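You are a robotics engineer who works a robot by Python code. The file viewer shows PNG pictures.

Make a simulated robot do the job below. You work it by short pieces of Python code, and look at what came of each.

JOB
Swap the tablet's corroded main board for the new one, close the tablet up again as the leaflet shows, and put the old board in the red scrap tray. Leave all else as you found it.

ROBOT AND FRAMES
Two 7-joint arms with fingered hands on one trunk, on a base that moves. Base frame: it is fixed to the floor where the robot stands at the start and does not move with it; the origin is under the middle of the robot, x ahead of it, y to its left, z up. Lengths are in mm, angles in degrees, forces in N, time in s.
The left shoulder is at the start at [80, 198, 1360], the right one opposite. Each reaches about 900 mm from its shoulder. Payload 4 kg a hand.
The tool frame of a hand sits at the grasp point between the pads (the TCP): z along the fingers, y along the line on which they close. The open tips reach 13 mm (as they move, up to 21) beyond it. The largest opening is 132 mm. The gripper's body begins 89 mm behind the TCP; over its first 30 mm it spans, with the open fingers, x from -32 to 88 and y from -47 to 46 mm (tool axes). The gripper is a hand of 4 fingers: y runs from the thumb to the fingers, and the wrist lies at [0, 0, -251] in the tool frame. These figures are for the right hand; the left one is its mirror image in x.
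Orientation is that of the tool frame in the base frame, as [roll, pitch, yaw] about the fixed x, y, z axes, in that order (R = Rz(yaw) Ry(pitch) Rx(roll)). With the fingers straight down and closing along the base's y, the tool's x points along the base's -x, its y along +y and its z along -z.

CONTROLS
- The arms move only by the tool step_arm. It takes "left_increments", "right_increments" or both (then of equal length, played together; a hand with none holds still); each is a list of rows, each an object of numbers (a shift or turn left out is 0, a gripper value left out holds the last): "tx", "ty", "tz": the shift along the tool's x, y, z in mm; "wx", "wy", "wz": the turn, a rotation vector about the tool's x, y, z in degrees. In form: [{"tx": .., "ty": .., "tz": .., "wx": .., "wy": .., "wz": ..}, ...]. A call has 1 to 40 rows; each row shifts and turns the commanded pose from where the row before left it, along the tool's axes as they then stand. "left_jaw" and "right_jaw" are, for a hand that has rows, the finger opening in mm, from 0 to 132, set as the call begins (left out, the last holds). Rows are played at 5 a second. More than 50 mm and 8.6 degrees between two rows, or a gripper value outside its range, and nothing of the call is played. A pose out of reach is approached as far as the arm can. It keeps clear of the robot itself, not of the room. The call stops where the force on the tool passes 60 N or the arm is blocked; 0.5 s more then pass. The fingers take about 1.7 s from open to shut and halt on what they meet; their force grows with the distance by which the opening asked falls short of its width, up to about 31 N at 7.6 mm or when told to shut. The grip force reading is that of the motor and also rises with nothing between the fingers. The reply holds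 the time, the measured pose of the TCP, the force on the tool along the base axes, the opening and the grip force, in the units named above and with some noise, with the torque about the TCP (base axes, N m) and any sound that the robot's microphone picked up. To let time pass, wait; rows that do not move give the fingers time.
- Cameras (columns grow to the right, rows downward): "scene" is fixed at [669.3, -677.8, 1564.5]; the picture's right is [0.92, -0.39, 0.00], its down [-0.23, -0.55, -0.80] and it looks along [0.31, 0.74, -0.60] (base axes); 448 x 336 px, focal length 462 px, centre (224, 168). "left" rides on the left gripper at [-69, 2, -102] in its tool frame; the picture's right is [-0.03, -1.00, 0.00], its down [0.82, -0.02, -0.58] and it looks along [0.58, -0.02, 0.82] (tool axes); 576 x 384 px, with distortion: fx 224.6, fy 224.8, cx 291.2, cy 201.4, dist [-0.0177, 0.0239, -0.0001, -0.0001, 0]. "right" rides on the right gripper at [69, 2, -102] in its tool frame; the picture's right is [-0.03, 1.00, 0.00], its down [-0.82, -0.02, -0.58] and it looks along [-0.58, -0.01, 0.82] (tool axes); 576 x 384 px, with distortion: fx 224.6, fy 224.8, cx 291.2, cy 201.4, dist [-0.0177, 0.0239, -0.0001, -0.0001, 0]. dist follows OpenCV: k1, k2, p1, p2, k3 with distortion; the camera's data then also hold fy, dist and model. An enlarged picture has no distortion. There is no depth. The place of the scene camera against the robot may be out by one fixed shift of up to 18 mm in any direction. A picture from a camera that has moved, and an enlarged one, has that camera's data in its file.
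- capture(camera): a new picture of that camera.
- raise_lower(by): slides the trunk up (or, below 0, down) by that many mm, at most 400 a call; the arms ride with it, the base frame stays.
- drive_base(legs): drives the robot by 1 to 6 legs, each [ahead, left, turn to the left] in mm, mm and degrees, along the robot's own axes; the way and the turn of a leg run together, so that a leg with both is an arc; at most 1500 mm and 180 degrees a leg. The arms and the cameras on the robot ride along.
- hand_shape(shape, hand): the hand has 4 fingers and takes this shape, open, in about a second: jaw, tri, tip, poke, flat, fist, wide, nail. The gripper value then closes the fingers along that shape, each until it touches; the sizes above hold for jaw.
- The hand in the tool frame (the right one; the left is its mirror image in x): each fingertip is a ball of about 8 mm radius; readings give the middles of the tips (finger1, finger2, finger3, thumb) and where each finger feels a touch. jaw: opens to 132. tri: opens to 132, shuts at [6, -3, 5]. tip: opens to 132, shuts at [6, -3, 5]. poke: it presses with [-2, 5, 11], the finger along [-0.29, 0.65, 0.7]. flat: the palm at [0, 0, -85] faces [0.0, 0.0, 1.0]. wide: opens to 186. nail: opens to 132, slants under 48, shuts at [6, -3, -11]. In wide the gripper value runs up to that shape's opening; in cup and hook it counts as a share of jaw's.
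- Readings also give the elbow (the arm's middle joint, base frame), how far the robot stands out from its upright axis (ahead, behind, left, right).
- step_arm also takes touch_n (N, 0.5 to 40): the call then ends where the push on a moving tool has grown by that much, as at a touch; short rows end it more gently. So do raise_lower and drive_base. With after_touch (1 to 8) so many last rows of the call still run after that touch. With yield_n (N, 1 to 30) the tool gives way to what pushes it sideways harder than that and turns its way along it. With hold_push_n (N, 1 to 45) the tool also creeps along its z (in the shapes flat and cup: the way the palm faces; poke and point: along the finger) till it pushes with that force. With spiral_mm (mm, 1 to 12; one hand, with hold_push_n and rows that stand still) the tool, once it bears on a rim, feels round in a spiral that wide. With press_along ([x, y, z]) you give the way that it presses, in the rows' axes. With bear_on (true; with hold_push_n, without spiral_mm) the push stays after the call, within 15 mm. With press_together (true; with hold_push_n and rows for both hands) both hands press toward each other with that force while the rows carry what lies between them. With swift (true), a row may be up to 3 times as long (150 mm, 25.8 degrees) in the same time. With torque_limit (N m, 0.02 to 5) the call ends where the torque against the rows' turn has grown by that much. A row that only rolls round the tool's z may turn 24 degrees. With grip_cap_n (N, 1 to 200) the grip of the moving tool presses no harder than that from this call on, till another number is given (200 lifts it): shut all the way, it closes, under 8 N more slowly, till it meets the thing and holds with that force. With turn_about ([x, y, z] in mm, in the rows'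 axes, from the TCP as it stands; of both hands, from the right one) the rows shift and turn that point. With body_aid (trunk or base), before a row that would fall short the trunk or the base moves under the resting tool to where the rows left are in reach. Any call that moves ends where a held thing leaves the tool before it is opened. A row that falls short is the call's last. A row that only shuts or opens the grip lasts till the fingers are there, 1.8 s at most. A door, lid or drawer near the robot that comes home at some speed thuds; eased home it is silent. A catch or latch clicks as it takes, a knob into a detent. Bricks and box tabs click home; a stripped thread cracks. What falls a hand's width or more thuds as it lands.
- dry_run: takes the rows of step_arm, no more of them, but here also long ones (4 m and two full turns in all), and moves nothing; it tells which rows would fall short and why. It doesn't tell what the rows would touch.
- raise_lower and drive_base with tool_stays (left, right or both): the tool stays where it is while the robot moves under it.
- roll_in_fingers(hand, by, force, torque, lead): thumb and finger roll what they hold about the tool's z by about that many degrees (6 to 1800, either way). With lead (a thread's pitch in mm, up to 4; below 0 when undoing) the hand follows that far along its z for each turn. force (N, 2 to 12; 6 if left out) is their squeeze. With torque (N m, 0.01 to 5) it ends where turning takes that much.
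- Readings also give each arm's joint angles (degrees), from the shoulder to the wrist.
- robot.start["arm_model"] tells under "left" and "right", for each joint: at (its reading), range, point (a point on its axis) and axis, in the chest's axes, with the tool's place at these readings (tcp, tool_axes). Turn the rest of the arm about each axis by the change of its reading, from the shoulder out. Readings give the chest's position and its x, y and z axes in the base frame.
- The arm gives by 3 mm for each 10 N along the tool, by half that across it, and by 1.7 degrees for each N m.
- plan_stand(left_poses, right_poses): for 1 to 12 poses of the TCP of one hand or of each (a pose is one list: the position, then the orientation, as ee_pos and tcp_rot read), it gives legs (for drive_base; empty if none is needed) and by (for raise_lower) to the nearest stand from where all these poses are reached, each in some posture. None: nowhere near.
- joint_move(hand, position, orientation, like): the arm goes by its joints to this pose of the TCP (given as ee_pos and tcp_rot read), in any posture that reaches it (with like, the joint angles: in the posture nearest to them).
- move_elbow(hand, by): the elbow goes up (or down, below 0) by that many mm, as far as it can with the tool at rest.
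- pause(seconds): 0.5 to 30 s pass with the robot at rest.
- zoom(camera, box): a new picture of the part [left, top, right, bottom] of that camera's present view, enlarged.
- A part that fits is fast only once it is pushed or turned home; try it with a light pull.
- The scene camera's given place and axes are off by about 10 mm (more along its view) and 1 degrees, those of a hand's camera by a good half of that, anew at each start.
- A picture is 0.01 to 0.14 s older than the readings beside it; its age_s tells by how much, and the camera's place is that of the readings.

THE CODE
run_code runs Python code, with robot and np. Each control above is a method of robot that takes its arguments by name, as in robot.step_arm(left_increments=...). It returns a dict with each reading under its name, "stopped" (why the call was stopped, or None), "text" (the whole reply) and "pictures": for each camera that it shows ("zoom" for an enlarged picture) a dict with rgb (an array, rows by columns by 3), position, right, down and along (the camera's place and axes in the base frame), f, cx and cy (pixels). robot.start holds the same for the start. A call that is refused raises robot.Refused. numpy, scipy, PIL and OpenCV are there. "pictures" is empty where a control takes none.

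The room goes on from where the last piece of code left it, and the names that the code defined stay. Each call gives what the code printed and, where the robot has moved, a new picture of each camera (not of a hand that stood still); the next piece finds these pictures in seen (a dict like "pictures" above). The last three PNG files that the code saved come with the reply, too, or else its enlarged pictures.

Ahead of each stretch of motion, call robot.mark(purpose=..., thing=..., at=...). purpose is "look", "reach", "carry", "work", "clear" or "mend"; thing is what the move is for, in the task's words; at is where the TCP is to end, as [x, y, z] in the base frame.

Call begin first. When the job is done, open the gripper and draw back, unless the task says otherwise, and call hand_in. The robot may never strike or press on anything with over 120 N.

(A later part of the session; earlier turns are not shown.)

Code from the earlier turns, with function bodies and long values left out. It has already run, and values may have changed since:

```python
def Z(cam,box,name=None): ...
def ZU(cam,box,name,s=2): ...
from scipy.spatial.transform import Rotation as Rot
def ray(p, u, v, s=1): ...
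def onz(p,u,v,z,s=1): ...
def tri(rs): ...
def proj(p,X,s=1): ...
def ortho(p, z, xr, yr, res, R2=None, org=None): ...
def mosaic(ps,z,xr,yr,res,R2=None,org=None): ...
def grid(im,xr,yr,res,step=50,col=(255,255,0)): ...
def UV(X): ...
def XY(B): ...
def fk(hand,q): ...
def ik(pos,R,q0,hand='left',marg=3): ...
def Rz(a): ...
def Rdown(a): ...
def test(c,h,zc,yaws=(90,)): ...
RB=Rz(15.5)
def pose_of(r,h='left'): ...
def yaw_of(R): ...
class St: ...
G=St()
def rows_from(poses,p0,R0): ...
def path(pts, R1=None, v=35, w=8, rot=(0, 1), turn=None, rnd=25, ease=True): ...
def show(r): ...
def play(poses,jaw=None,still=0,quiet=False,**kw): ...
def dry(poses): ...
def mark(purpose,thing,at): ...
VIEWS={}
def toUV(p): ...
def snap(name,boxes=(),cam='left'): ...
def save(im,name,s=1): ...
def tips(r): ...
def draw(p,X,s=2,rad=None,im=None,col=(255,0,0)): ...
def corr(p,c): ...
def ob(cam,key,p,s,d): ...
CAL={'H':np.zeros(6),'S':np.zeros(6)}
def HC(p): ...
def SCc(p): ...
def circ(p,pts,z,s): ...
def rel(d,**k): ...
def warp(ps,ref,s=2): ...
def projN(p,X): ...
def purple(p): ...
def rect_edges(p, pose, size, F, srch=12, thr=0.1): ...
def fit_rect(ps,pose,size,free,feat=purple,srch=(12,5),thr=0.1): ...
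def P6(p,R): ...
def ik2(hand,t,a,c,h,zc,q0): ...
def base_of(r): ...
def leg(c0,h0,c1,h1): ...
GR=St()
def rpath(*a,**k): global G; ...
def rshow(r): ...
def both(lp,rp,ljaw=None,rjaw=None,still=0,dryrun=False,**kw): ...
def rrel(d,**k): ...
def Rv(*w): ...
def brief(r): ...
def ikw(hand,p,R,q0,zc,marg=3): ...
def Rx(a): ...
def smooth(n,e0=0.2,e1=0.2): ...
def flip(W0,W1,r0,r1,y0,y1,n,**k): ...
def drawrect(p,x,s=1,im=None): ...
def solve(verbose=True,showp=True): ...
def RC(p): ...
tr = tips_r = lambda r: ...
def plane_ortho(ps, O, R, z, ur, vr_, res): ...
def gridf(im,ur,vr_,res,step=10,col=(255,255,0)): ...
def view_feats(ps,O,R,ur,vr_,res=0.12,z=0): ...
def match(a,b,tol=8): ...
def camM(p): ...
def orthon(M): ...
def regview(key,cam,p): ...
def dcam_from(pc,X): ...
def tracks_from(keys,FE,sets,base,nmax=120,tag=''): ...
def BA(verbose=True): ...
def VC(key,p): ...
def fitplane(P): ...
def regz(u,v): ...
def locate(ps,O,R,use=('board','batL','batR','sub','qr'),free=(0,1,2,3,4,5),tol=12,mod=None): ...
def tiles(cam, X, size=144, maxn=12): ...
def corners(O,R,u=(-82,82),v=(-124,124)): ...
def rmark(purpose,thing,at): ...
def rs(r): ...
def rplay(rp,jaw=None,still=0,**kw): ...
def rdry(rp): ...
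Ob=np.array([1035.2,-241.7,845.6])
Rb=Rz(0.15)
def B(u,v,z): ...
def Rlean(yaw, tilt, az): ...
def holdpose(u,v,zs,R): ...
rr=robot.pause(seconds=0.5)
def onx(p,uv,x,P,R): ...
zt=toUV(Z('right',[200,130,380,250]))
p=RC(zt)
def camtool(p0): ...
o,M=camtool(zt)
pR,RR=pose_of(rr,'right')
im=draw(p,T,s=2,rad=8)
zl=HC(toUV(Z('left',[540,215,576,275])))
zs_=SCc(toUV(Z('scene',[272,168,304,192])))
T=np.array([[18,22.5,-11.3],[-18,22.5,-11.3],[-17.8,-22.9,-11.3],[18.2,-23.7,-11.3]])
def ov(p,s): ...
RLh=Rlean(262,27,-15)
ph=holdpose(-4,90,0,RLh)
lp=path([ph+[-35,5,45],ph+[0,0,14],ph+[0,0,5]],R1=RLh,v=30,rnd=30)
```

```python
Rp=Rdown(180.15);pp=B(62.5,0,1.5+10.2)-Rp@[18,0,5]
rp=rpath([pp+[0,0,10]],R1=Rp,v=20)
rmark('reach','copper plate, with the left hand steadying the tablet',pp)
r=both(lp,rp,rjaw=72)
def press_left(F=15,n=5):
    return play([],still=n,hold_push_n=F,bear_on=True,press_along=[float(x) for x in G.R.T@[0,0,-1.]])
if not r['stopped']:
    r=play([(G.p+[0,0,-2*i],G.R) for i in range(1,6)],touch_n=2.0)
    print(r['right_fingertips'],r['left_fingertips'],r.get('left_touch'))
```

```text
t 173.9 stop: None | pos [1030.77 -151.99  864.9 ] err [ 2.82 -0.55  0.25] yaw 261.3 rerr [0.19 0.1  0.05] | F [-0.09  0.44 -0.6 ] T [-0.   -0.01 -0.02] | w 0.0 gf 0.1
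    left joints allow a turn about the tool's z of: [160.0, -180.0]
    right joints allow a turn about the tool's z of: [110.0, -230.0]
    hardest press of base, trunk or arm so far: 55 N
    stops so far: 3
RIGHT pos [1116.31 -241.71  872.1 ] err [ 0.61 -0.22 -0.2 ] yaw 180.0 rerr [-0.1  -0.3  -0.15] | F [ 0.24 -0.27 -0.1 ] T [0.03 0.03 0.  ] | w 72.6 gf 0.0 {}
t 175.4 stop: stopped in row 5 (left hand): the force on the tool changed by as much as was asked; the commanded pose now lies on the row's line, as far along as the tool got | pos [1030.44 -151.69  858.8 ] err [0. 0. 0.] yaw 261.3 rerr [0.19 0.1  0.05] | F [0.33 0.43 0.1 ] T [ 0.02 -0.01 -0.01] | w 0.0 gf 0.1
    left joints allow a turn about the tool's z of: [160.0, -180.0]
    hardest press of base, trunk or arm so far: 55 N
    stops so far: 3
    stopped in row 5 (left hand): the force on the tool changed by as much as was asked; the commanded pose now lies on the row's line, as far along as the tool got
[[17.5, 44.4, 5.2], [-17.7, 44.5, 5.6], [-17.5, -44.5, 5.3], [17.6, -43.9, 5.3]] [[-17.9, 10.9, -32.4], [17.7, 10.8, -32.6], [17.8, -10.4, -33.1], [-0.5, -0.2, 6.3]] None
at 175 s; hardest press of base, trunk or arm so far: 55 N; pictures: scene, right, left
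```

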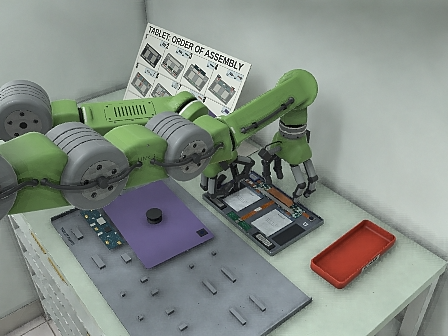

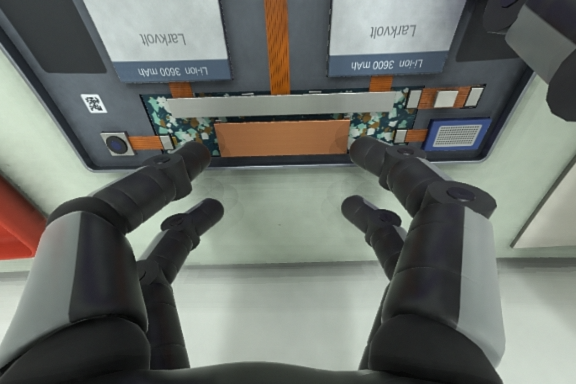

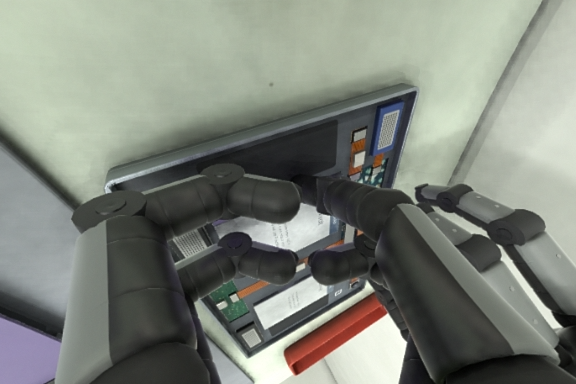

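```python
robot.mark(purpose='work',thing='hold the tablet down',at=[float(x) for x in XY(G.p)])
r=press_left(16,n=7)
print(r['left_fingertips'],r.get('left_touch'),RB.T@np.array(r['left_mean force']))
# camera-fixed tool frame of the right hand
def camM(p): return np.stack([p['right'],p['down'],p['along']],1)
_ct=[];_M=[]
for key in VIEWS:
    v=VIEWS[key]
    if 'full' in v and key.endswith('r') and v.get('r') is not None:
        P_,R_=pose_of(v['r'],'right');f_=v['full']
        c_=R_.T@(f_['position']-P_)
        if np.linalg.norm(c_-[69,2,-102])<3: _ct.append(c_);_M.append(R_.T@camM(f_))
print(len(_ct),np.mean(_ct,0),np.std(_ct,0));Mn=Rot.from_matrix(np.array(_M)).mean().as_matrix();print(np.round(Mn.T,4).tolist())
CT=np.array([69,2,-102.])
def vtool(p0):  # raw right picture -> tool pose that goes with its camera data
    R=camM(p0)@Mn.T;return p0['position']-R@CT+R@[0,0.35,0],R
def meas(u=(-20,82),v=(-124,124),use=('board','batL','batR','sub','qr'),size=144,mod=None,O=None,R=None):
    O=Ob if O is None else O;R=Rb if R is None else R
    full,ts=tiles('right',corners(O,R,u,v),size=size)
    # all tiles get the camera data of one reading
    ps=[RC(t) for t in ts]
    O_,R_=locate(ps,O,R,use=use,mod=mod)
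    P,Rt=vtool(ts[0]);pb=R_.T@(P-O_);Rtb=R_.T@Rt
    print('tool in body',pb,'yaw %.2f'%yaw_of(Rtb),'tilt',Rtb[:2,2]*57.3,'spread',np.ptp([t['position'] for t in ts],axis=0))
    return dict(ps=ps,O=O_,R=R_,pb=pb,Rb=Rtb,P=P,Rt=Rt,full=RC(full))
m=meas()
z=Z('left',[400,165,480,225]);save(z['rgb'],'a.png',1.5)
ur,vr=(20,90),(-122,122);im,M=plane_ortho(m['ps'],m['O'],m['R'],3.5,ur,vr,0.15);save(gridf(im,ur,vr,0.15),'b.png')
```

```text
t 176.0 stop: None | pos [1031.04 -151.75  859.5 ] err [0. 0. 0.] yaw 261.3 rerr [-0.   -0.48  0.08] | F [-1.01  1.21  8.4 ] T [-0.01 -0.02  0.01] | w 0.0 gf 0.1
    left_mean force: [-0.45, 0.99, 5.06]
    left_still pressing with: 16
    left_touch: [-, -, -, [0.5, -0.4, 15.3]]
    left hand out of reach, approached as far as the arm can: row 2 (row 2: the arm is stretched; short by 0.0 mm and 0.0 degrees)
    left joints allow a turn about the tool's z of: [0.0, -30.0]
    hardest press of base, trunk or arm so far: 55 N
    stops so far: 3
[[-17.9, 10.9, -32.4], [17.7, 10.8, -32.6], [17.8, -10.4, -33.1], [-0.4, 0.0, 5.5]] [None, None, None, [0.5, -0.4, 15.3]] [-0.17  1.07  5.06]
10 [  69.06    0.96 -101.77] [1.08 0.61 0.91]
[[-0.0253, 0.9997, 0.0002], [-0.8155, -0.0205, -0.5783], [-0.5782, -0.0148, 0.8158]]
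locate n 387 inl 364 med 0.05 [1035.31 -241.31  846.37] [0.2  0.31 0.19]
tool in body [81.15 -0.31 26.73] yaw 179.69 tilt [ 0.68 -0.23] spread [0. 0. 0.]
at 176 s; hardest press of base, trunk or arm so far: 55 N; pictures: scene, a.png, b.png
```

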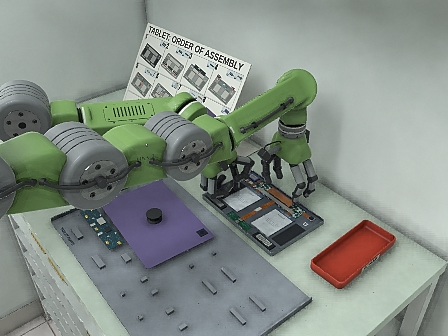

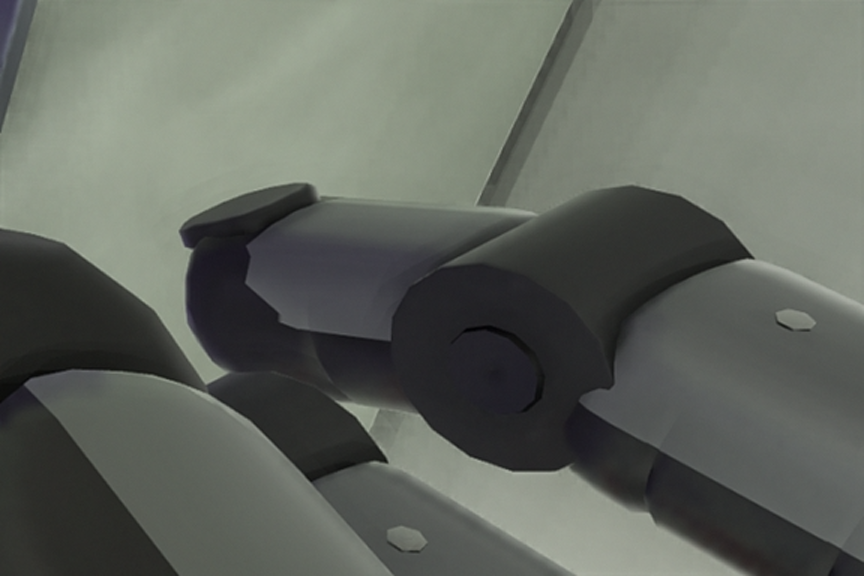

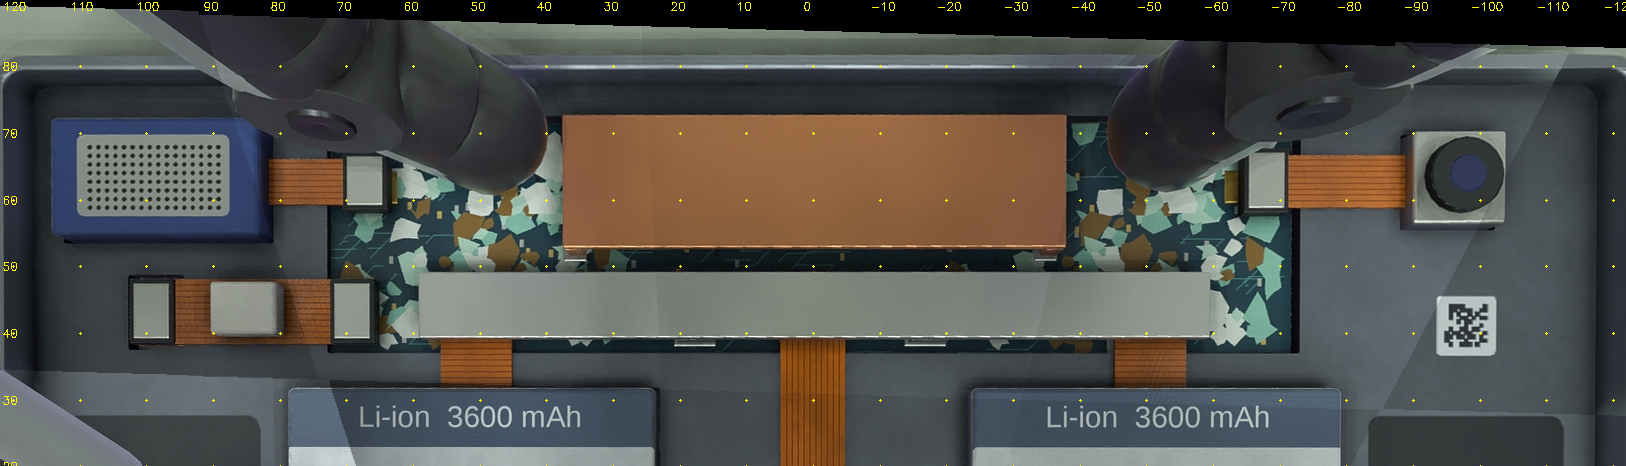

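```python
def rstep(d,n=None,**kw):
    d=np.array(d,float);n=n or max(1,int(np.ceil(np.linalg.norm(d)/4)))
    return rplay([(GR.p+d*i/n,GR.R) for i in range(1,n+1)],**kw)
r=rstep([-0.3,0.1,-9.8],n=3,still=1)
m=meas()
print(r['right_fingertips'])
z=Z('left',[380,165,460,225]);save(z['rgb'],'a.png',1.5)
z=Z('scene',[262,180,322,225]);save(z['rgb'],'b.png',2)
```

```text
t 177.7 | R [1118.21 -241.2   863.1 ] err [2.81 0.19 0.6 ] rerr [-0.1  -0.3  -0.15] F [-1.26 -0.79 -0.8 ] T [ 0.   -0.02  0.03] w 72.6 gf 0.0 | LF [-1.04  1.85  8.9 ] | touch None
locate n 335 inl 316 med 0.05 [1034.49 -242.92  846.29] [0.14 0.34 0.29]
tool in body [83.06 -0.36 16.97] yaw 179.67 tilt [ 0.65 -0.22] spread [0. 0. 0.]
[[17.5, 44.4, 5.2], [-17.7, 44.5, 5.6], [-17.5, -44.5, 5.3], [17.6, -43.9, 5.3]]
at 178 s; hardest press of base, trunk or arm so far: 55 N; pictures: scene, right, a.png, b.png
```

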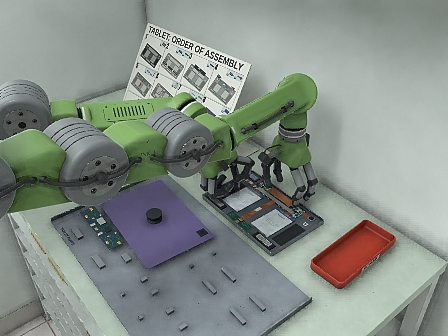

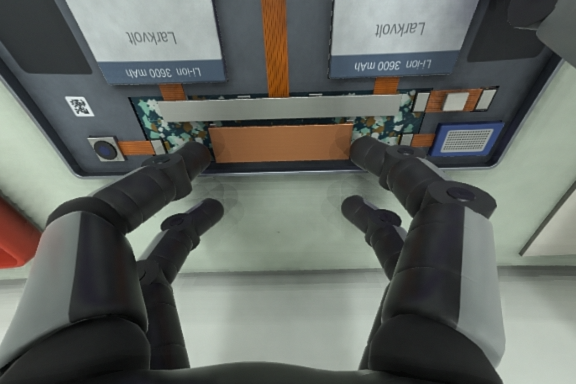

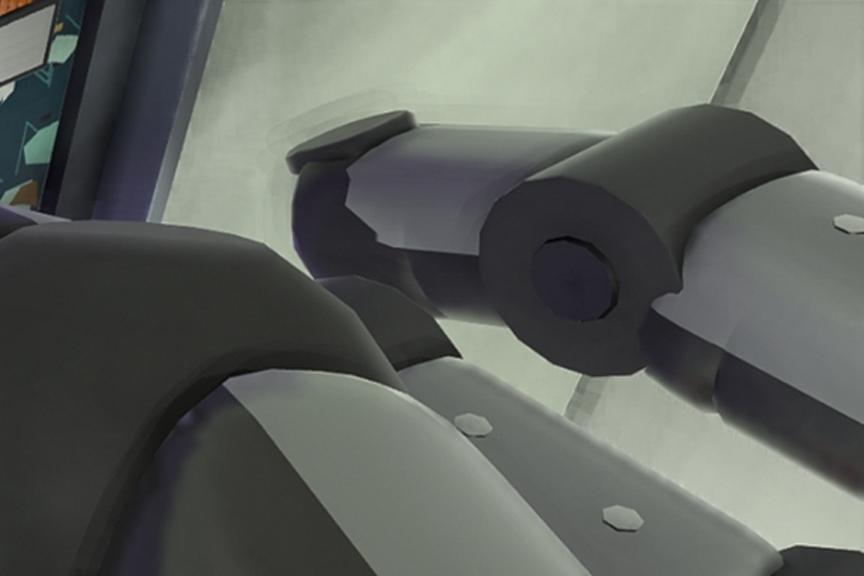

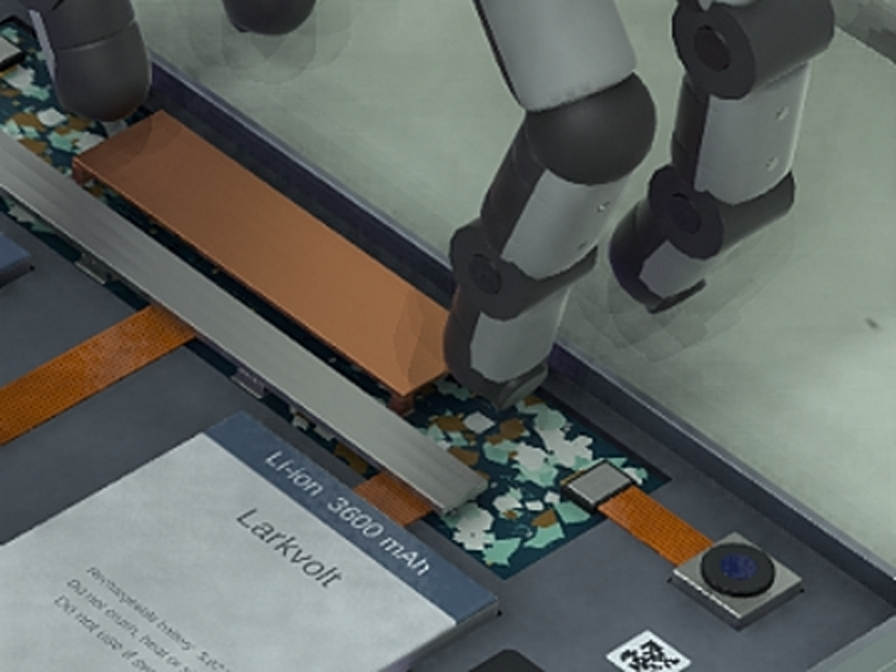

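```python
r=rstep([-2.2,0.1,0],n=1,still=1)
m=meas()
r=rplay([],jaw=54,still=4,grip_cap_n=14)
print(r['right_fingertips'],r.get('right_touch'))
m=meas()
z=Z('scene',[262,180,322,225]);save(z['rgb'],'b.png',2)
z=Z('right',[180,100,400,200]);save(z['rgb'],'a.png',2)
```

```text
t 178.2 | R [1115.77 -239.9   863.6 ] err [2.57 1.39 1.1 ] rerr [-0.1  -0.3  -0.25] F [ 0.31  0.74 -0.1 ] T [0.02 0.01 0.03] w 72.6 gf 0.1 | LF [-0.94  1.09  8.6 ] | touch None
locate n 310 inl 283 med 0.04 [1034.16 -241.43  845.97] [0.11 0.43 0.22]
tool in body [80.34  0.36 16.11] yaw 179.75 tilt [ 0.74 -0.18] spread [0. 0. 0.]
t 180.0 | R [1115.58 -239.85  863.5 ] err [2.38 1.44 1.  ] rerr [-0.1  -0.3  -0.25] F [-0.02  0.24 -0.07] T [ 0.01  0.02 -0.01] w 52.9 gf 0.0 | LF [-1.28  0.56  9.1 ] | touch None
[[18.7, 33.7, -6.9], [-18.5, 34.7, -7.2], [-18.2, -33.2, -7.7], [17.8, -34.9, -5.3]] None
locate n 350 inl 331 med 0.07 [1034.12 -241.52  845.9 ] [0.1  0.36 0.28]
tool in body [80.2   0.34 16.12] yaw 179.65 tilt [ 0.62 -0.18] spread [0. 0. 0.]
at 180 s; hardest press of base, trunk or arm so far: 55 N; pictures: scene, right, b.png, a.png
```

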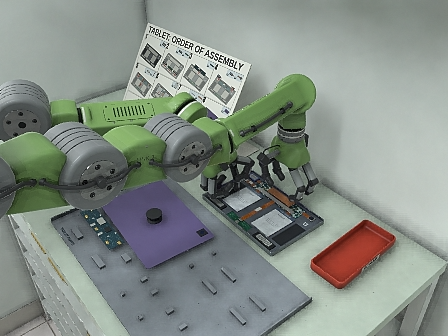

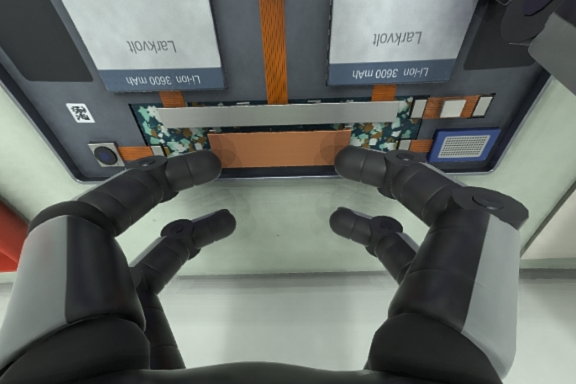

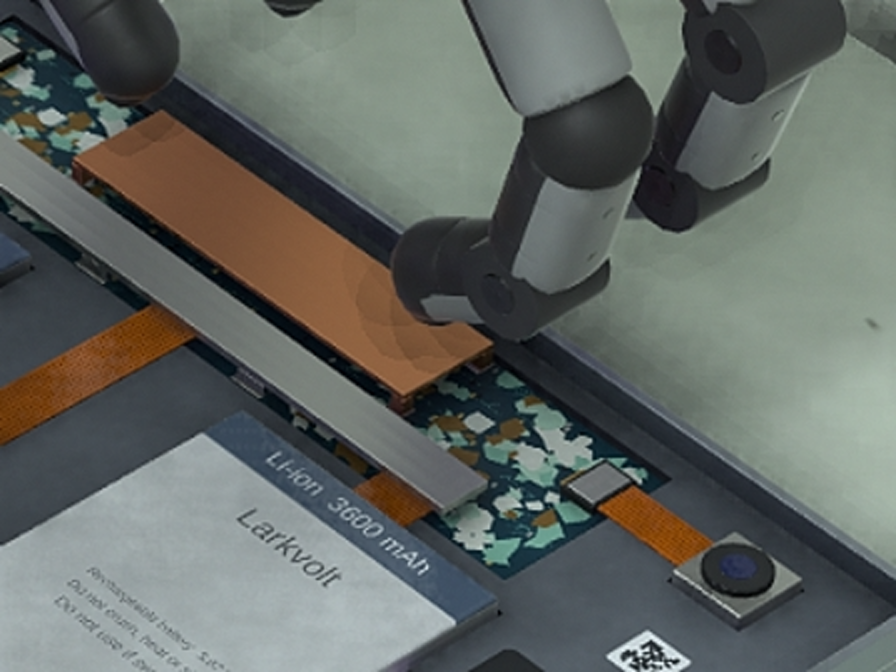

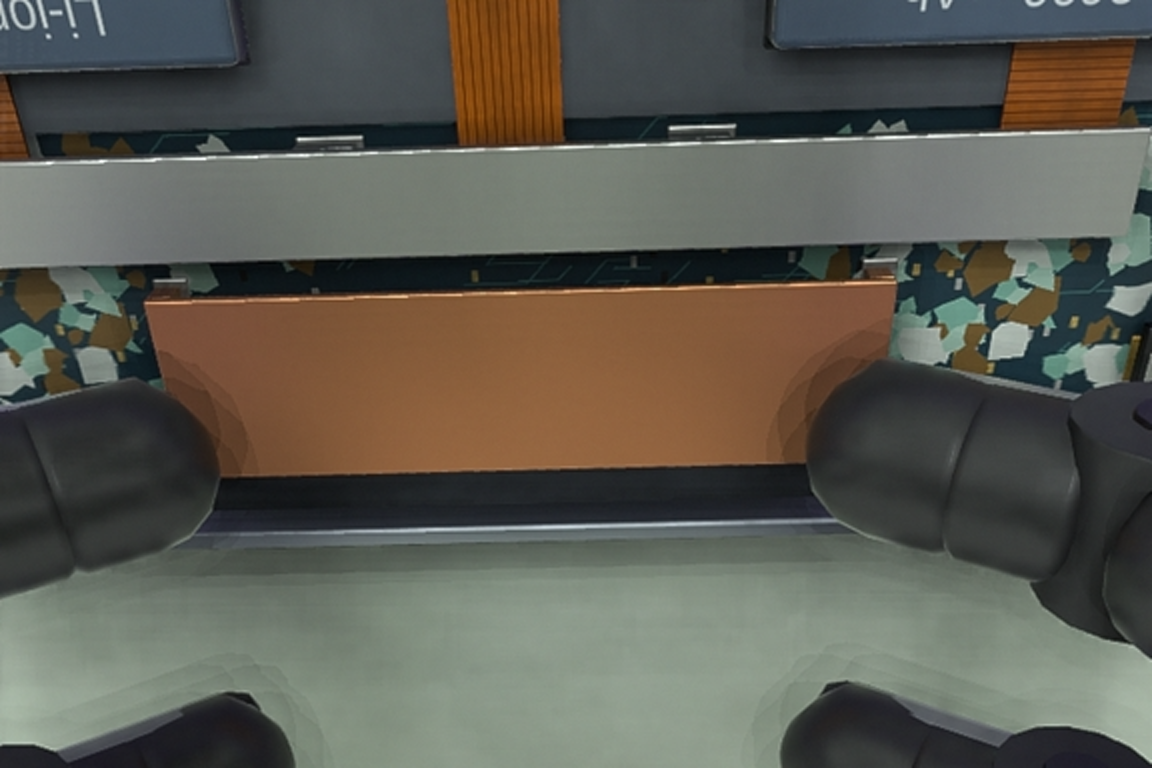

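```python
rmark('mend','copper plate: regrip in the jaw shape',pp)
r=rstep([0,0,12],n=2)
r=robot.hand_shape(shape='jaw',hand='right');G.last=r
r=rplay([(GR.p+[0,0,dz],GR.R) for dz in (0,0,0,-2,-5,-8)],jaw=70,still=1)
print(r['right_fingertips'])
m=meas()
```

```text
t 180.8 | R [1115.04 -241.05  873.9 ] err [ 1.84  0.24 -0.6 ] rerr [-0.1  -0.3  -0.25] F [-0.01 -0.41 -0.5 ] T [-0.02  0.01  0.02] w 52.9 gf 0.0 | LF [-1.4   2.05 10.  ] | touch None
t 184.9 | R [1113.99 -242.21  866.6 ] err [ 0.79 -0.92  0.1 ] rerr [-0.1  -0.3  -0.25] F [-0.22 -0.04  1.3 ] T [-0.    0.03  0.01] w 69.7 gf 0.0 | LF [-1.24  0.76  8.9 ] | touch None
[[17.6, 42.7, 4.3], [-18.0, 43.6, 5.1], [-18.0, -43.6, 4.7], [19.4, -43.2, 5.3]]
locate n 288 inl 272 med 0.05 [1036.35 -242.53  846.31] [0.14 0.36 0.18]
tool in body [79.5  -0.89 20.73] yaw 179.69 tilt [ 0.71 -0.2 ] spread [0. 0. 0.]
at 185 s; hardest press of base, trunk or arm so far: 55 N; pictures: scene, right, 532_zoom.png, 533_zoom.png, 534_zoom.png
```

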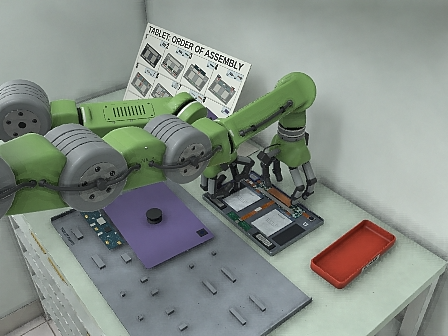

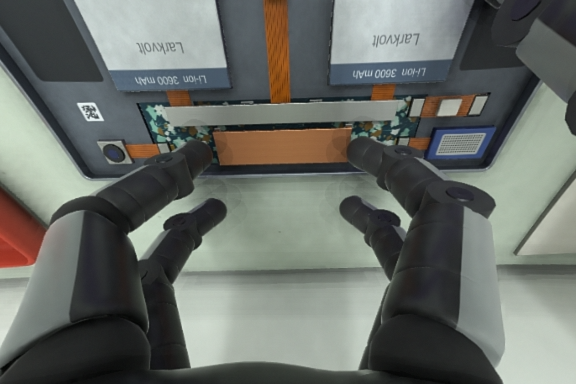

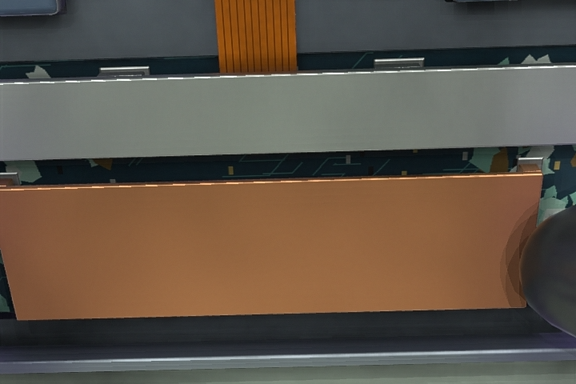

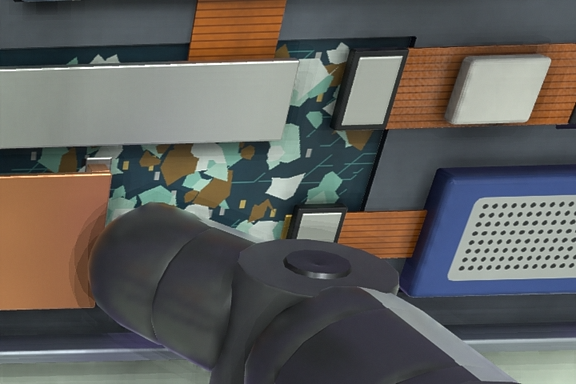

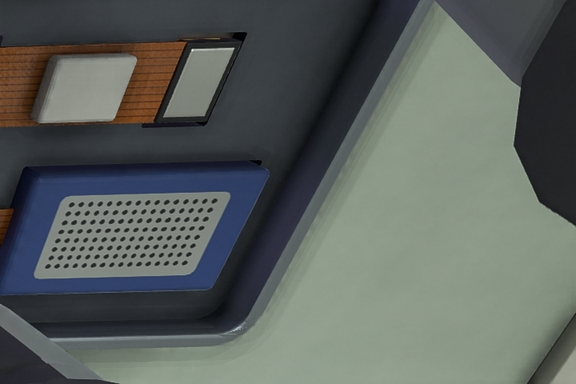

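```python
rmark('reach','copper plate',pp)
r=rstep([0.8,0.6,-4.3],n=2,still=1)
m=meas()
if 15.2<m['pb'][2]<17.3:
    r=rplay([],jaw=50,still=3,grip_cap_n=14)
    print(r['right_fingertips'],r.get('right_touch'))
    m=meas()
z=Z('scene',[262,180,322,225]);save(z['rgb'],'b.png',2)
z=Z('right',[180,100,400,200]);save(z['rgb'],'a.png',2)
```

```text
t 185.5 | R [1116.06 -240.71  862.6 ] err [ 2.06 -0.02  0.4 ] rerr [ 0.   -0.3  -0.25] F [ 0.12  0.8  -0.4 ] T [-0.02  0.01  0.02] w 69.7 gf 0.2 | LF [-1.69  1.4   8.6 ] | touch None
locate n 314 inl 285 med 0.04 [1034.24 -241.31  846.4 ] [0.17 0.34 0.17]
tool in body [80.    0.66 15.91] yaw 179.76 tilt [ 0.63 -0.19] spread [0. 0. 0.]
t 187.2 | R [1116.3  -240.98  862.8 ] err [ 2.3  -0.29  0.6 ] rerr [ 0.2  -0.4  -0.25] F [0.02 0.42 0.19] T [ 0.08 -0.    0.04] w 52.4 gf 5.5 | LF [-1.54  0.92  9.08] | touch [[18.0, 38.1, 13.4], None, None, [20.9, -37.5, 14.0]]
[[18.5, 37.6, 4.8], [-18.1, 31.6, 4.8], [-17.9, -29.8, 5.6], [19.2, -35.3, 4.9]] [[18.0, 38.1, 13.4], None, None, [20.9, -37.5, 14.0]]
locate n 327 inl 305 med 0.04 [1034.18 -241.35  846.33] [0.18 0.3  0.18]
tool in body [80.24  0.42 16.09] yaw 179.73 tilt [ 0.64 -0.08] spread [0. 0. 0.]
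at 187 s; hardest press of base, trunk or arm so far: 55 N; pictures: scene, right, b.png, a.png
```

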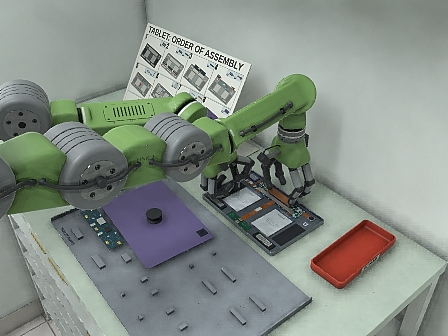

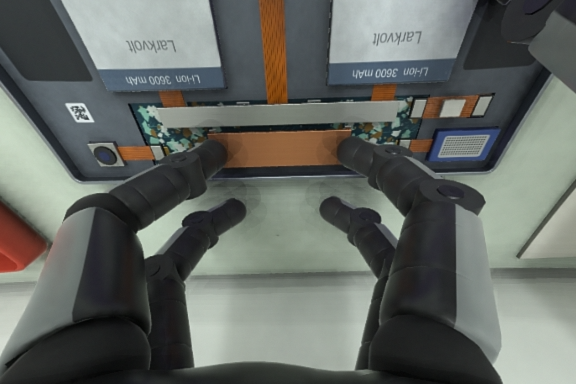

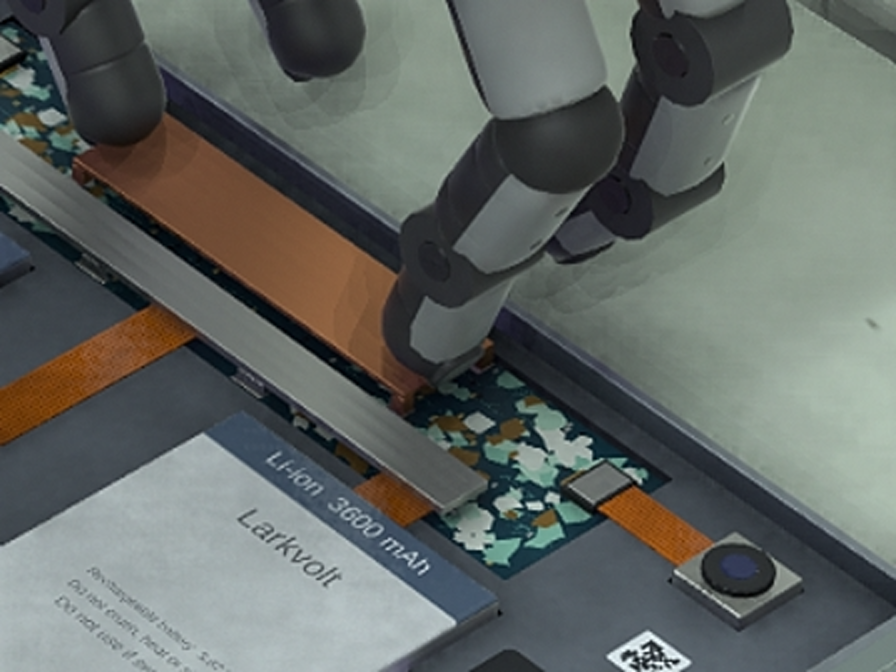

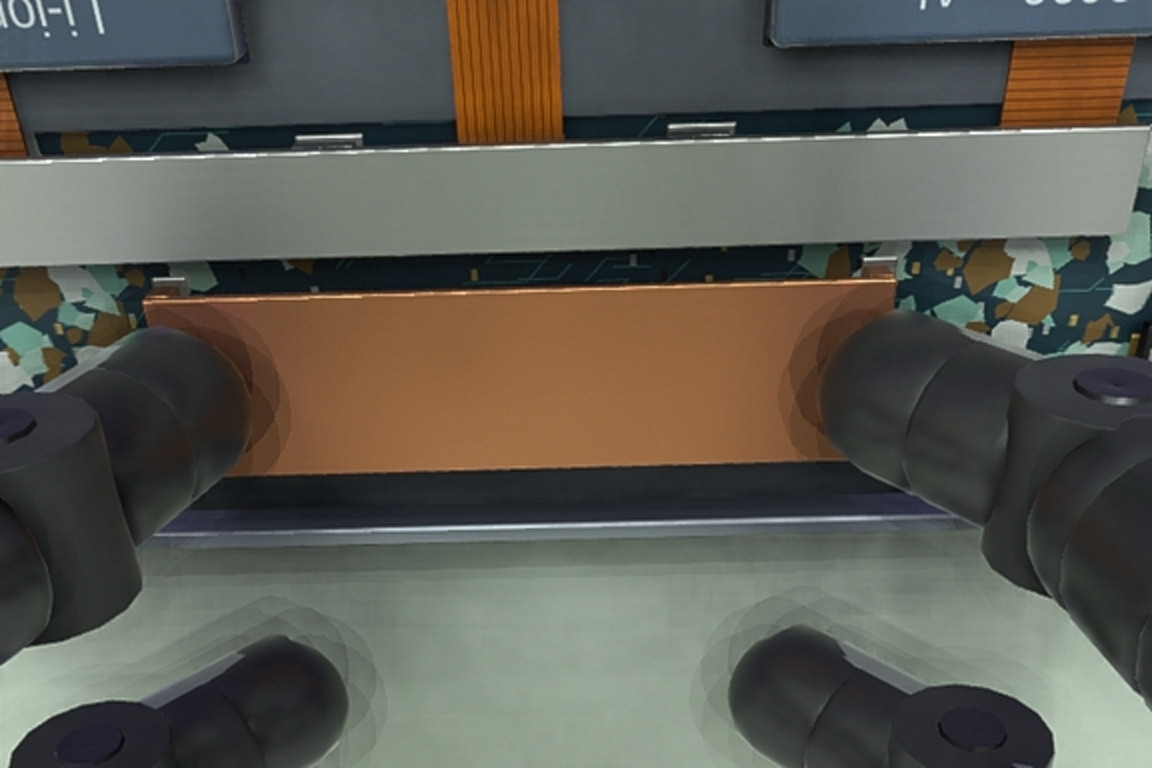

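```python
rmark('work','pull the copper plate off its clips',pp+[0,0,8])
r=rplay([],jaw=42,still=2,grip_cap_n=16)
print(r['right_fingertips'],r.get('right_touch'))
r=rplay([(GR.p+[0,0,dz],GR.R) for dz in (1,2,3,4,5,6)],touch_n=6.5,still=2)
print(r['right_fingertips'],r.get('right_touch'));print([l for l in r['text'].split('\n') if 'sound' in l or 'heard' in l])
m=meas()
z=Z('scene',[262,180,322,225]);save(z['rgb'],'b.png',2)
z=Z('right',[180,100,400,200]);save(z['rgb'],'a.png',2)
```

```text
t 188.1 | R [1116.34 -241.2   862.8 ] err [ 2.34 -0.51  0.6 ] rerr [ 0.1  -0.4  -0.25] F [-0.24 -0.37 -0.14] T [0.06 0.03 0.03] w 45.7 gf 15.1 | LF [-1.5   1.06  8.6 ] | touch [[18.3, 38.4, 13.6], None, None, [19.4, -37.8, 13.7]]
[[18.5, 37.6, 4.8], [-18.3, 11.4, 0.0], [-18.2, -11.3, 0.2], [18.0, -34.1, 4.7]] [[18.3, 38.4, 13.6], None, None, [19.4, -37.8, 13.7]]
t 189.9 | R [1117.   -241.07  867.8 ] err [ 3.   -0.38 -0.4 ] rerr [-0.1  -0.5  -0.25] F [-0.22  0.22  0.34] T [-0.03  0.01  0.  ] w 45.8 gf 15.6 | LF [-1.49  1.11  9.32] | touch [[17.7, 38.4, 13.7], None, None, [19.9, -37.8, 13.1]]
   ! heard: pop
[[18.5, 37.6, 4.8], [-17.9, 12.5, 0.4], [-18.1, -11.4, 0.3], [18.0, -34.1, 4.7]] [[17.7, 38.4, 13.7], None, None, [19.9, -37.8, 13.1]]
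['heard: pop']
locate n 369 inl 343 med 0.05 [1034.7  -242.06  845.81] [0.14 0.34 0.27]
tool in body [80.81 -0.05 22.01] yaw 179.65 tilt [ 0.62 -0.22] spread [0. 0. 0.]
at 190 s; hardest press of base, trunk or arm so far: 55 N; pictures: scene, right, b.png, a.png
```

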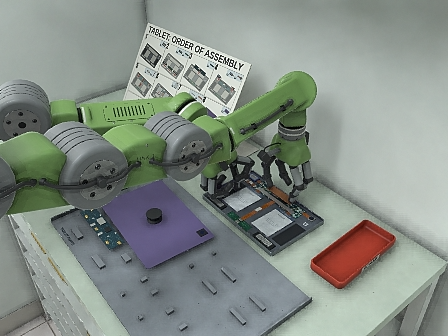

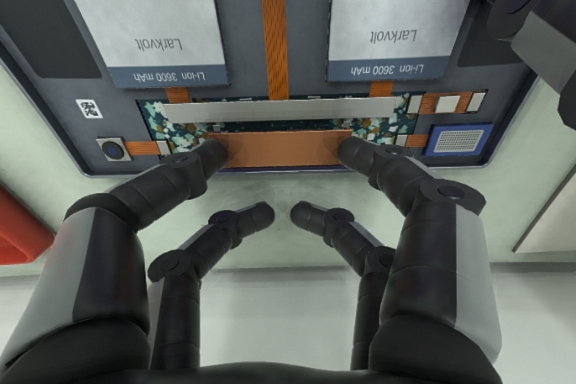

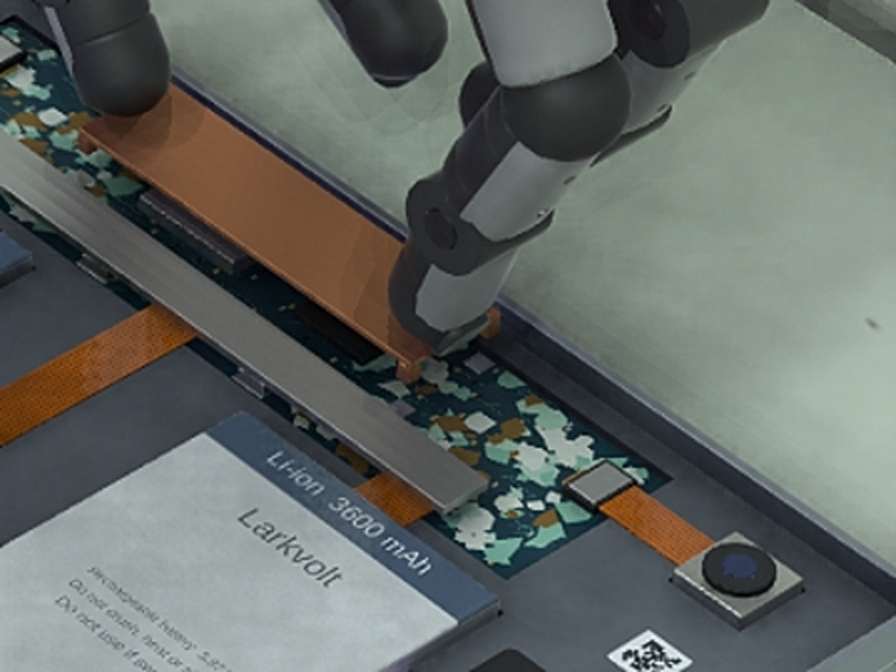

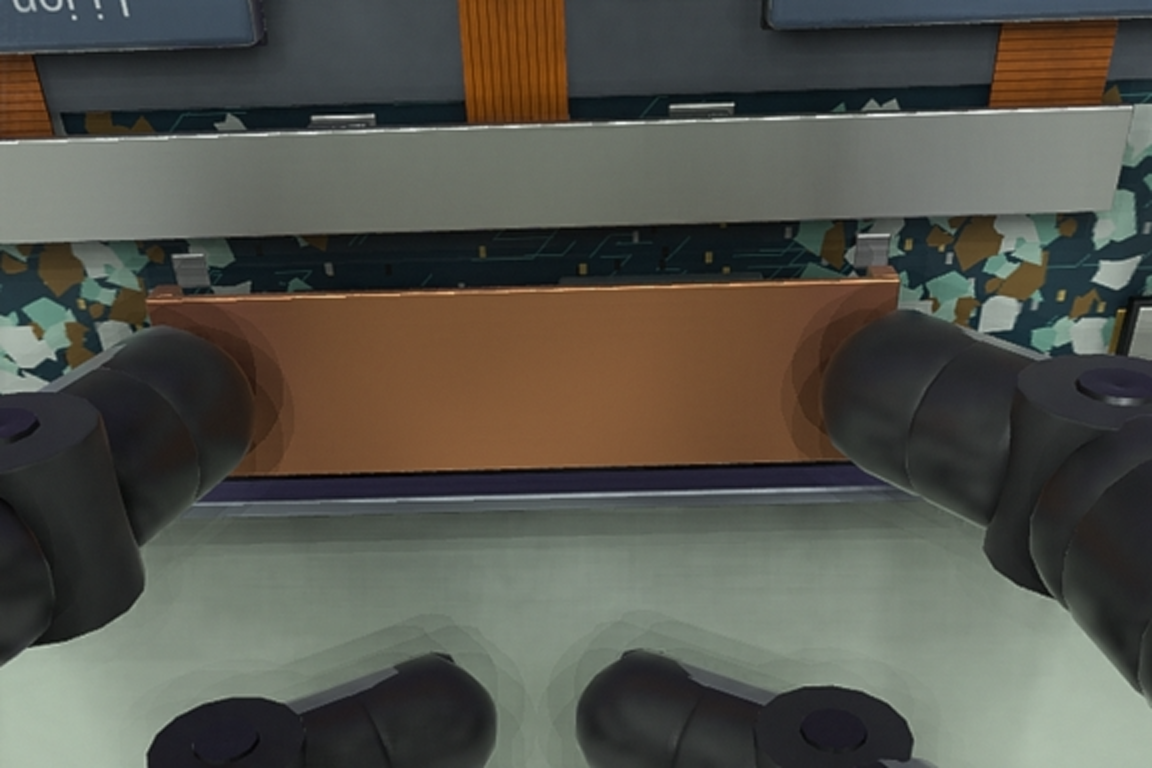

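```python
HIST={'plate_out':m}
PARK={}
def ropen_path(dzs,d=(0,0)): 
    return [(GR.p+[d[0]*dz/dzs[-1],d[1]*dz/dzs[-1],dz],GR.R) for dz in dzs]
tp=np.array([932.4,-424.4,860.7])
rp=rpath([GR.p+[0,0,20],tp+[20,20,27],tp+[0,0,14],tp+[0,0,4]],v=35,rnd=30)
if rdry(rp):
    rmark('carry','copper plate to the parts mat',tp)
    r=rplay(rp)
    if not r['stopped']:
        r=rplay([(GR.p+[0,0,-1.5*i],GR.R) for i in range(1,7)],touch_n=1.8)
        print(r['right_fingertips'],r.get('right_touch'))
```

```text
11 every row is in reach
t 193.1 | R [ 932.99 -423.74  861.1 ] err [ 0.59  0.66 -3.6 ] rerr [-0.1  -0.3  -0.15] F [-0.98  0.58  0.5 ] T [0.06 0.   0.01] w 45.7 gf 15.2 | LF [0.3  1.47 8.7 ] | touch [[17.9, 38.5, 14.4], None, None, [20.0, -38.6, 13.0]]
t 194.1 | R [ 933.2  -423.38  861.4 ] err [0. 0. 0.] rerr [ 0.   -0.5  -0.25] F [ 0.06 -0.54 -0.5 ] T [-0.02 -0.    0.03] w 45.7 gf 15.0 | LF [0.66 0.13 8.2 ] | touch [[17.8, 38.1, 14.8], None, None, [20.1, -38.1, 12.9]]
   ! stopped in row 2 (right hand): the force on the tool changed by as much as was asked; the commanded pose now lies on the row's line, as far along as the tool got
[[18.5, 37.6, 4.8], [-17.9, 12.5, 0.4], [-18.1, -11.4, 0.3], [18.0, -34.1, 4.7]] [[17.8, 38.1, 14.8], None, None, [20.1, -38.1, 12.9]]
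at 194 s; hardest press of base, trunk or arm so far: 55 N; pictures: scene, right
```

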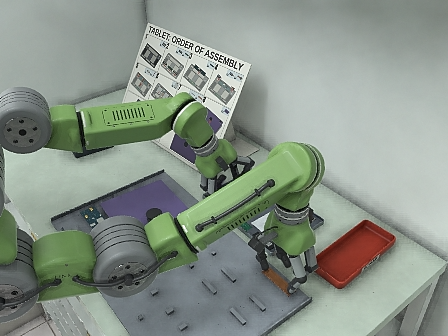

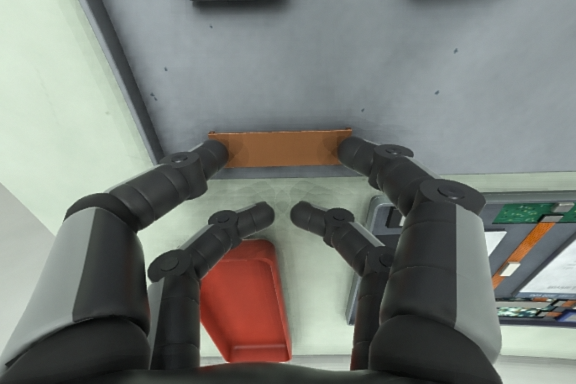

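```python
def ref(name,box=(150,70,430,256)):
    z=toUV(Z('right',list(box)));HIST[name]=dict(z=z,r=G.last,cmd=(GR.p.copy(),GR.R.copy()));return z
ref('plate_park');PARK['plate']=(GR.p.copy(),GR.R.copy())
rmark('clear','copper plate',GR.p+[10,10,35])
p0=GR.p.copy()
r=rplay([(p0+d,GR.R) for d in np.array([[0,0,0],[0,0,0],[0,0,0.5],[0,0,4],[1,1,14],[5,6,27],[10,12,35]])],jaw=70)
z=Z('scene',[245,255,325,315]);save(z['rgb'],'a.png',1.5)
r=robot.hand_shape(shape='nail',hand='right');G.last=r
Rs=Rdown(270.15);ps_=B(44.2,0,0)
rp=rpath([ps_+[-40,-40,45],ps_+[0,0,26],ps_+[0,0,12]],R1=Rs,v=30,rnd=30)
rdry(rp)
```

```text
t 197.2 | R [ 941.77 -411.55  897.4 ] err [-1.42 -0.16  1.  ] rerr [-0.1  -0.5  -0.25] F [-0.96  0.27  0.1 ] T [-0.   -0.01 -0.02] w 69.8 gf 0.1 | LF [-1.33  1.93 15.3 ] | touch None
15 every row is in reach
at 198 s; hardest press of base, trunk or arm so far: 55 N; pictures: scene, right, a.png
```

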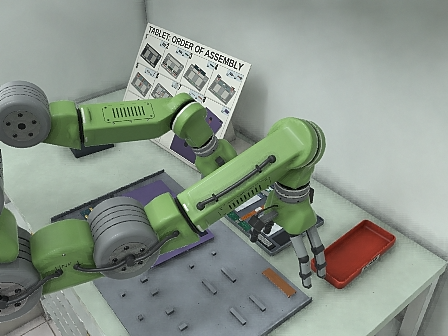

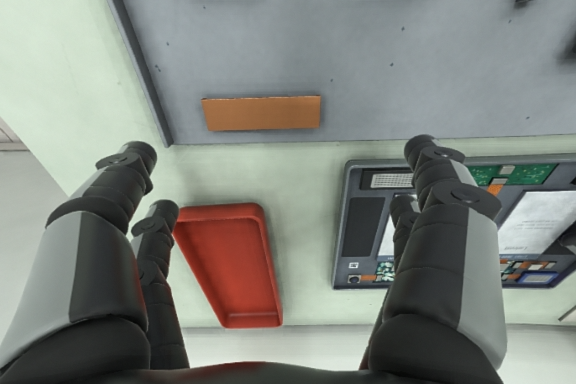

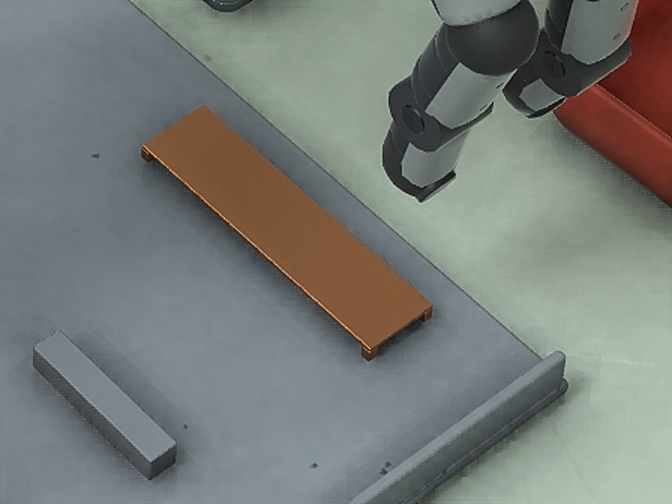

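```python
rmark('reach','grey strip',ps_)
r=rplay(rp,jaw=10,still=1)
print(r['right_fingertips'])
m=meas(u=(0,82),v=(-100,124));HIST['strip_hover']=m
ur,vr=(20,90),(-122,122);im,M=plane_ortho(m['ps'],m['O'],m['R'],3.0,ur,vr,0.15);save(gridf(im,ur,vr,0.15),'b.png')
z=Z('scene',[248,175,308,220]);save(z['rgb'],'a.png',2)
```

```text
t 201.8 | R [1081.36 -241.98  858.7 ] err [ 1.96 -0.4   1.1 ] rerr [-0.   -0.3  -0.35] F [ 0.13  0.48 -0.5 ] T [-0.03  0.02 -0.01] w 9.0 gf 0.1 | LF [-1.52  2.39 15.2 ] | touch None
[[18.1, 12.8, -10.9], [-18.0, 12.2, -11.5], [-18.0, -12.8, -11.1], [19.0, -12.8, -10.4]]
locate n 345 inl 299 med 0.07 [1035.95 -241.86  845.64] [ 0.25 -0.28  0.34]
tool in body [44.83 -2.16 13.75] yaw 269.33 tilt [ 0.03 -0.25] spread [0. 0. 0.]
at 202 s; hardest press of base, trunk or arm so far: 55 N; pictures: scene, right, b.png, a.png
```

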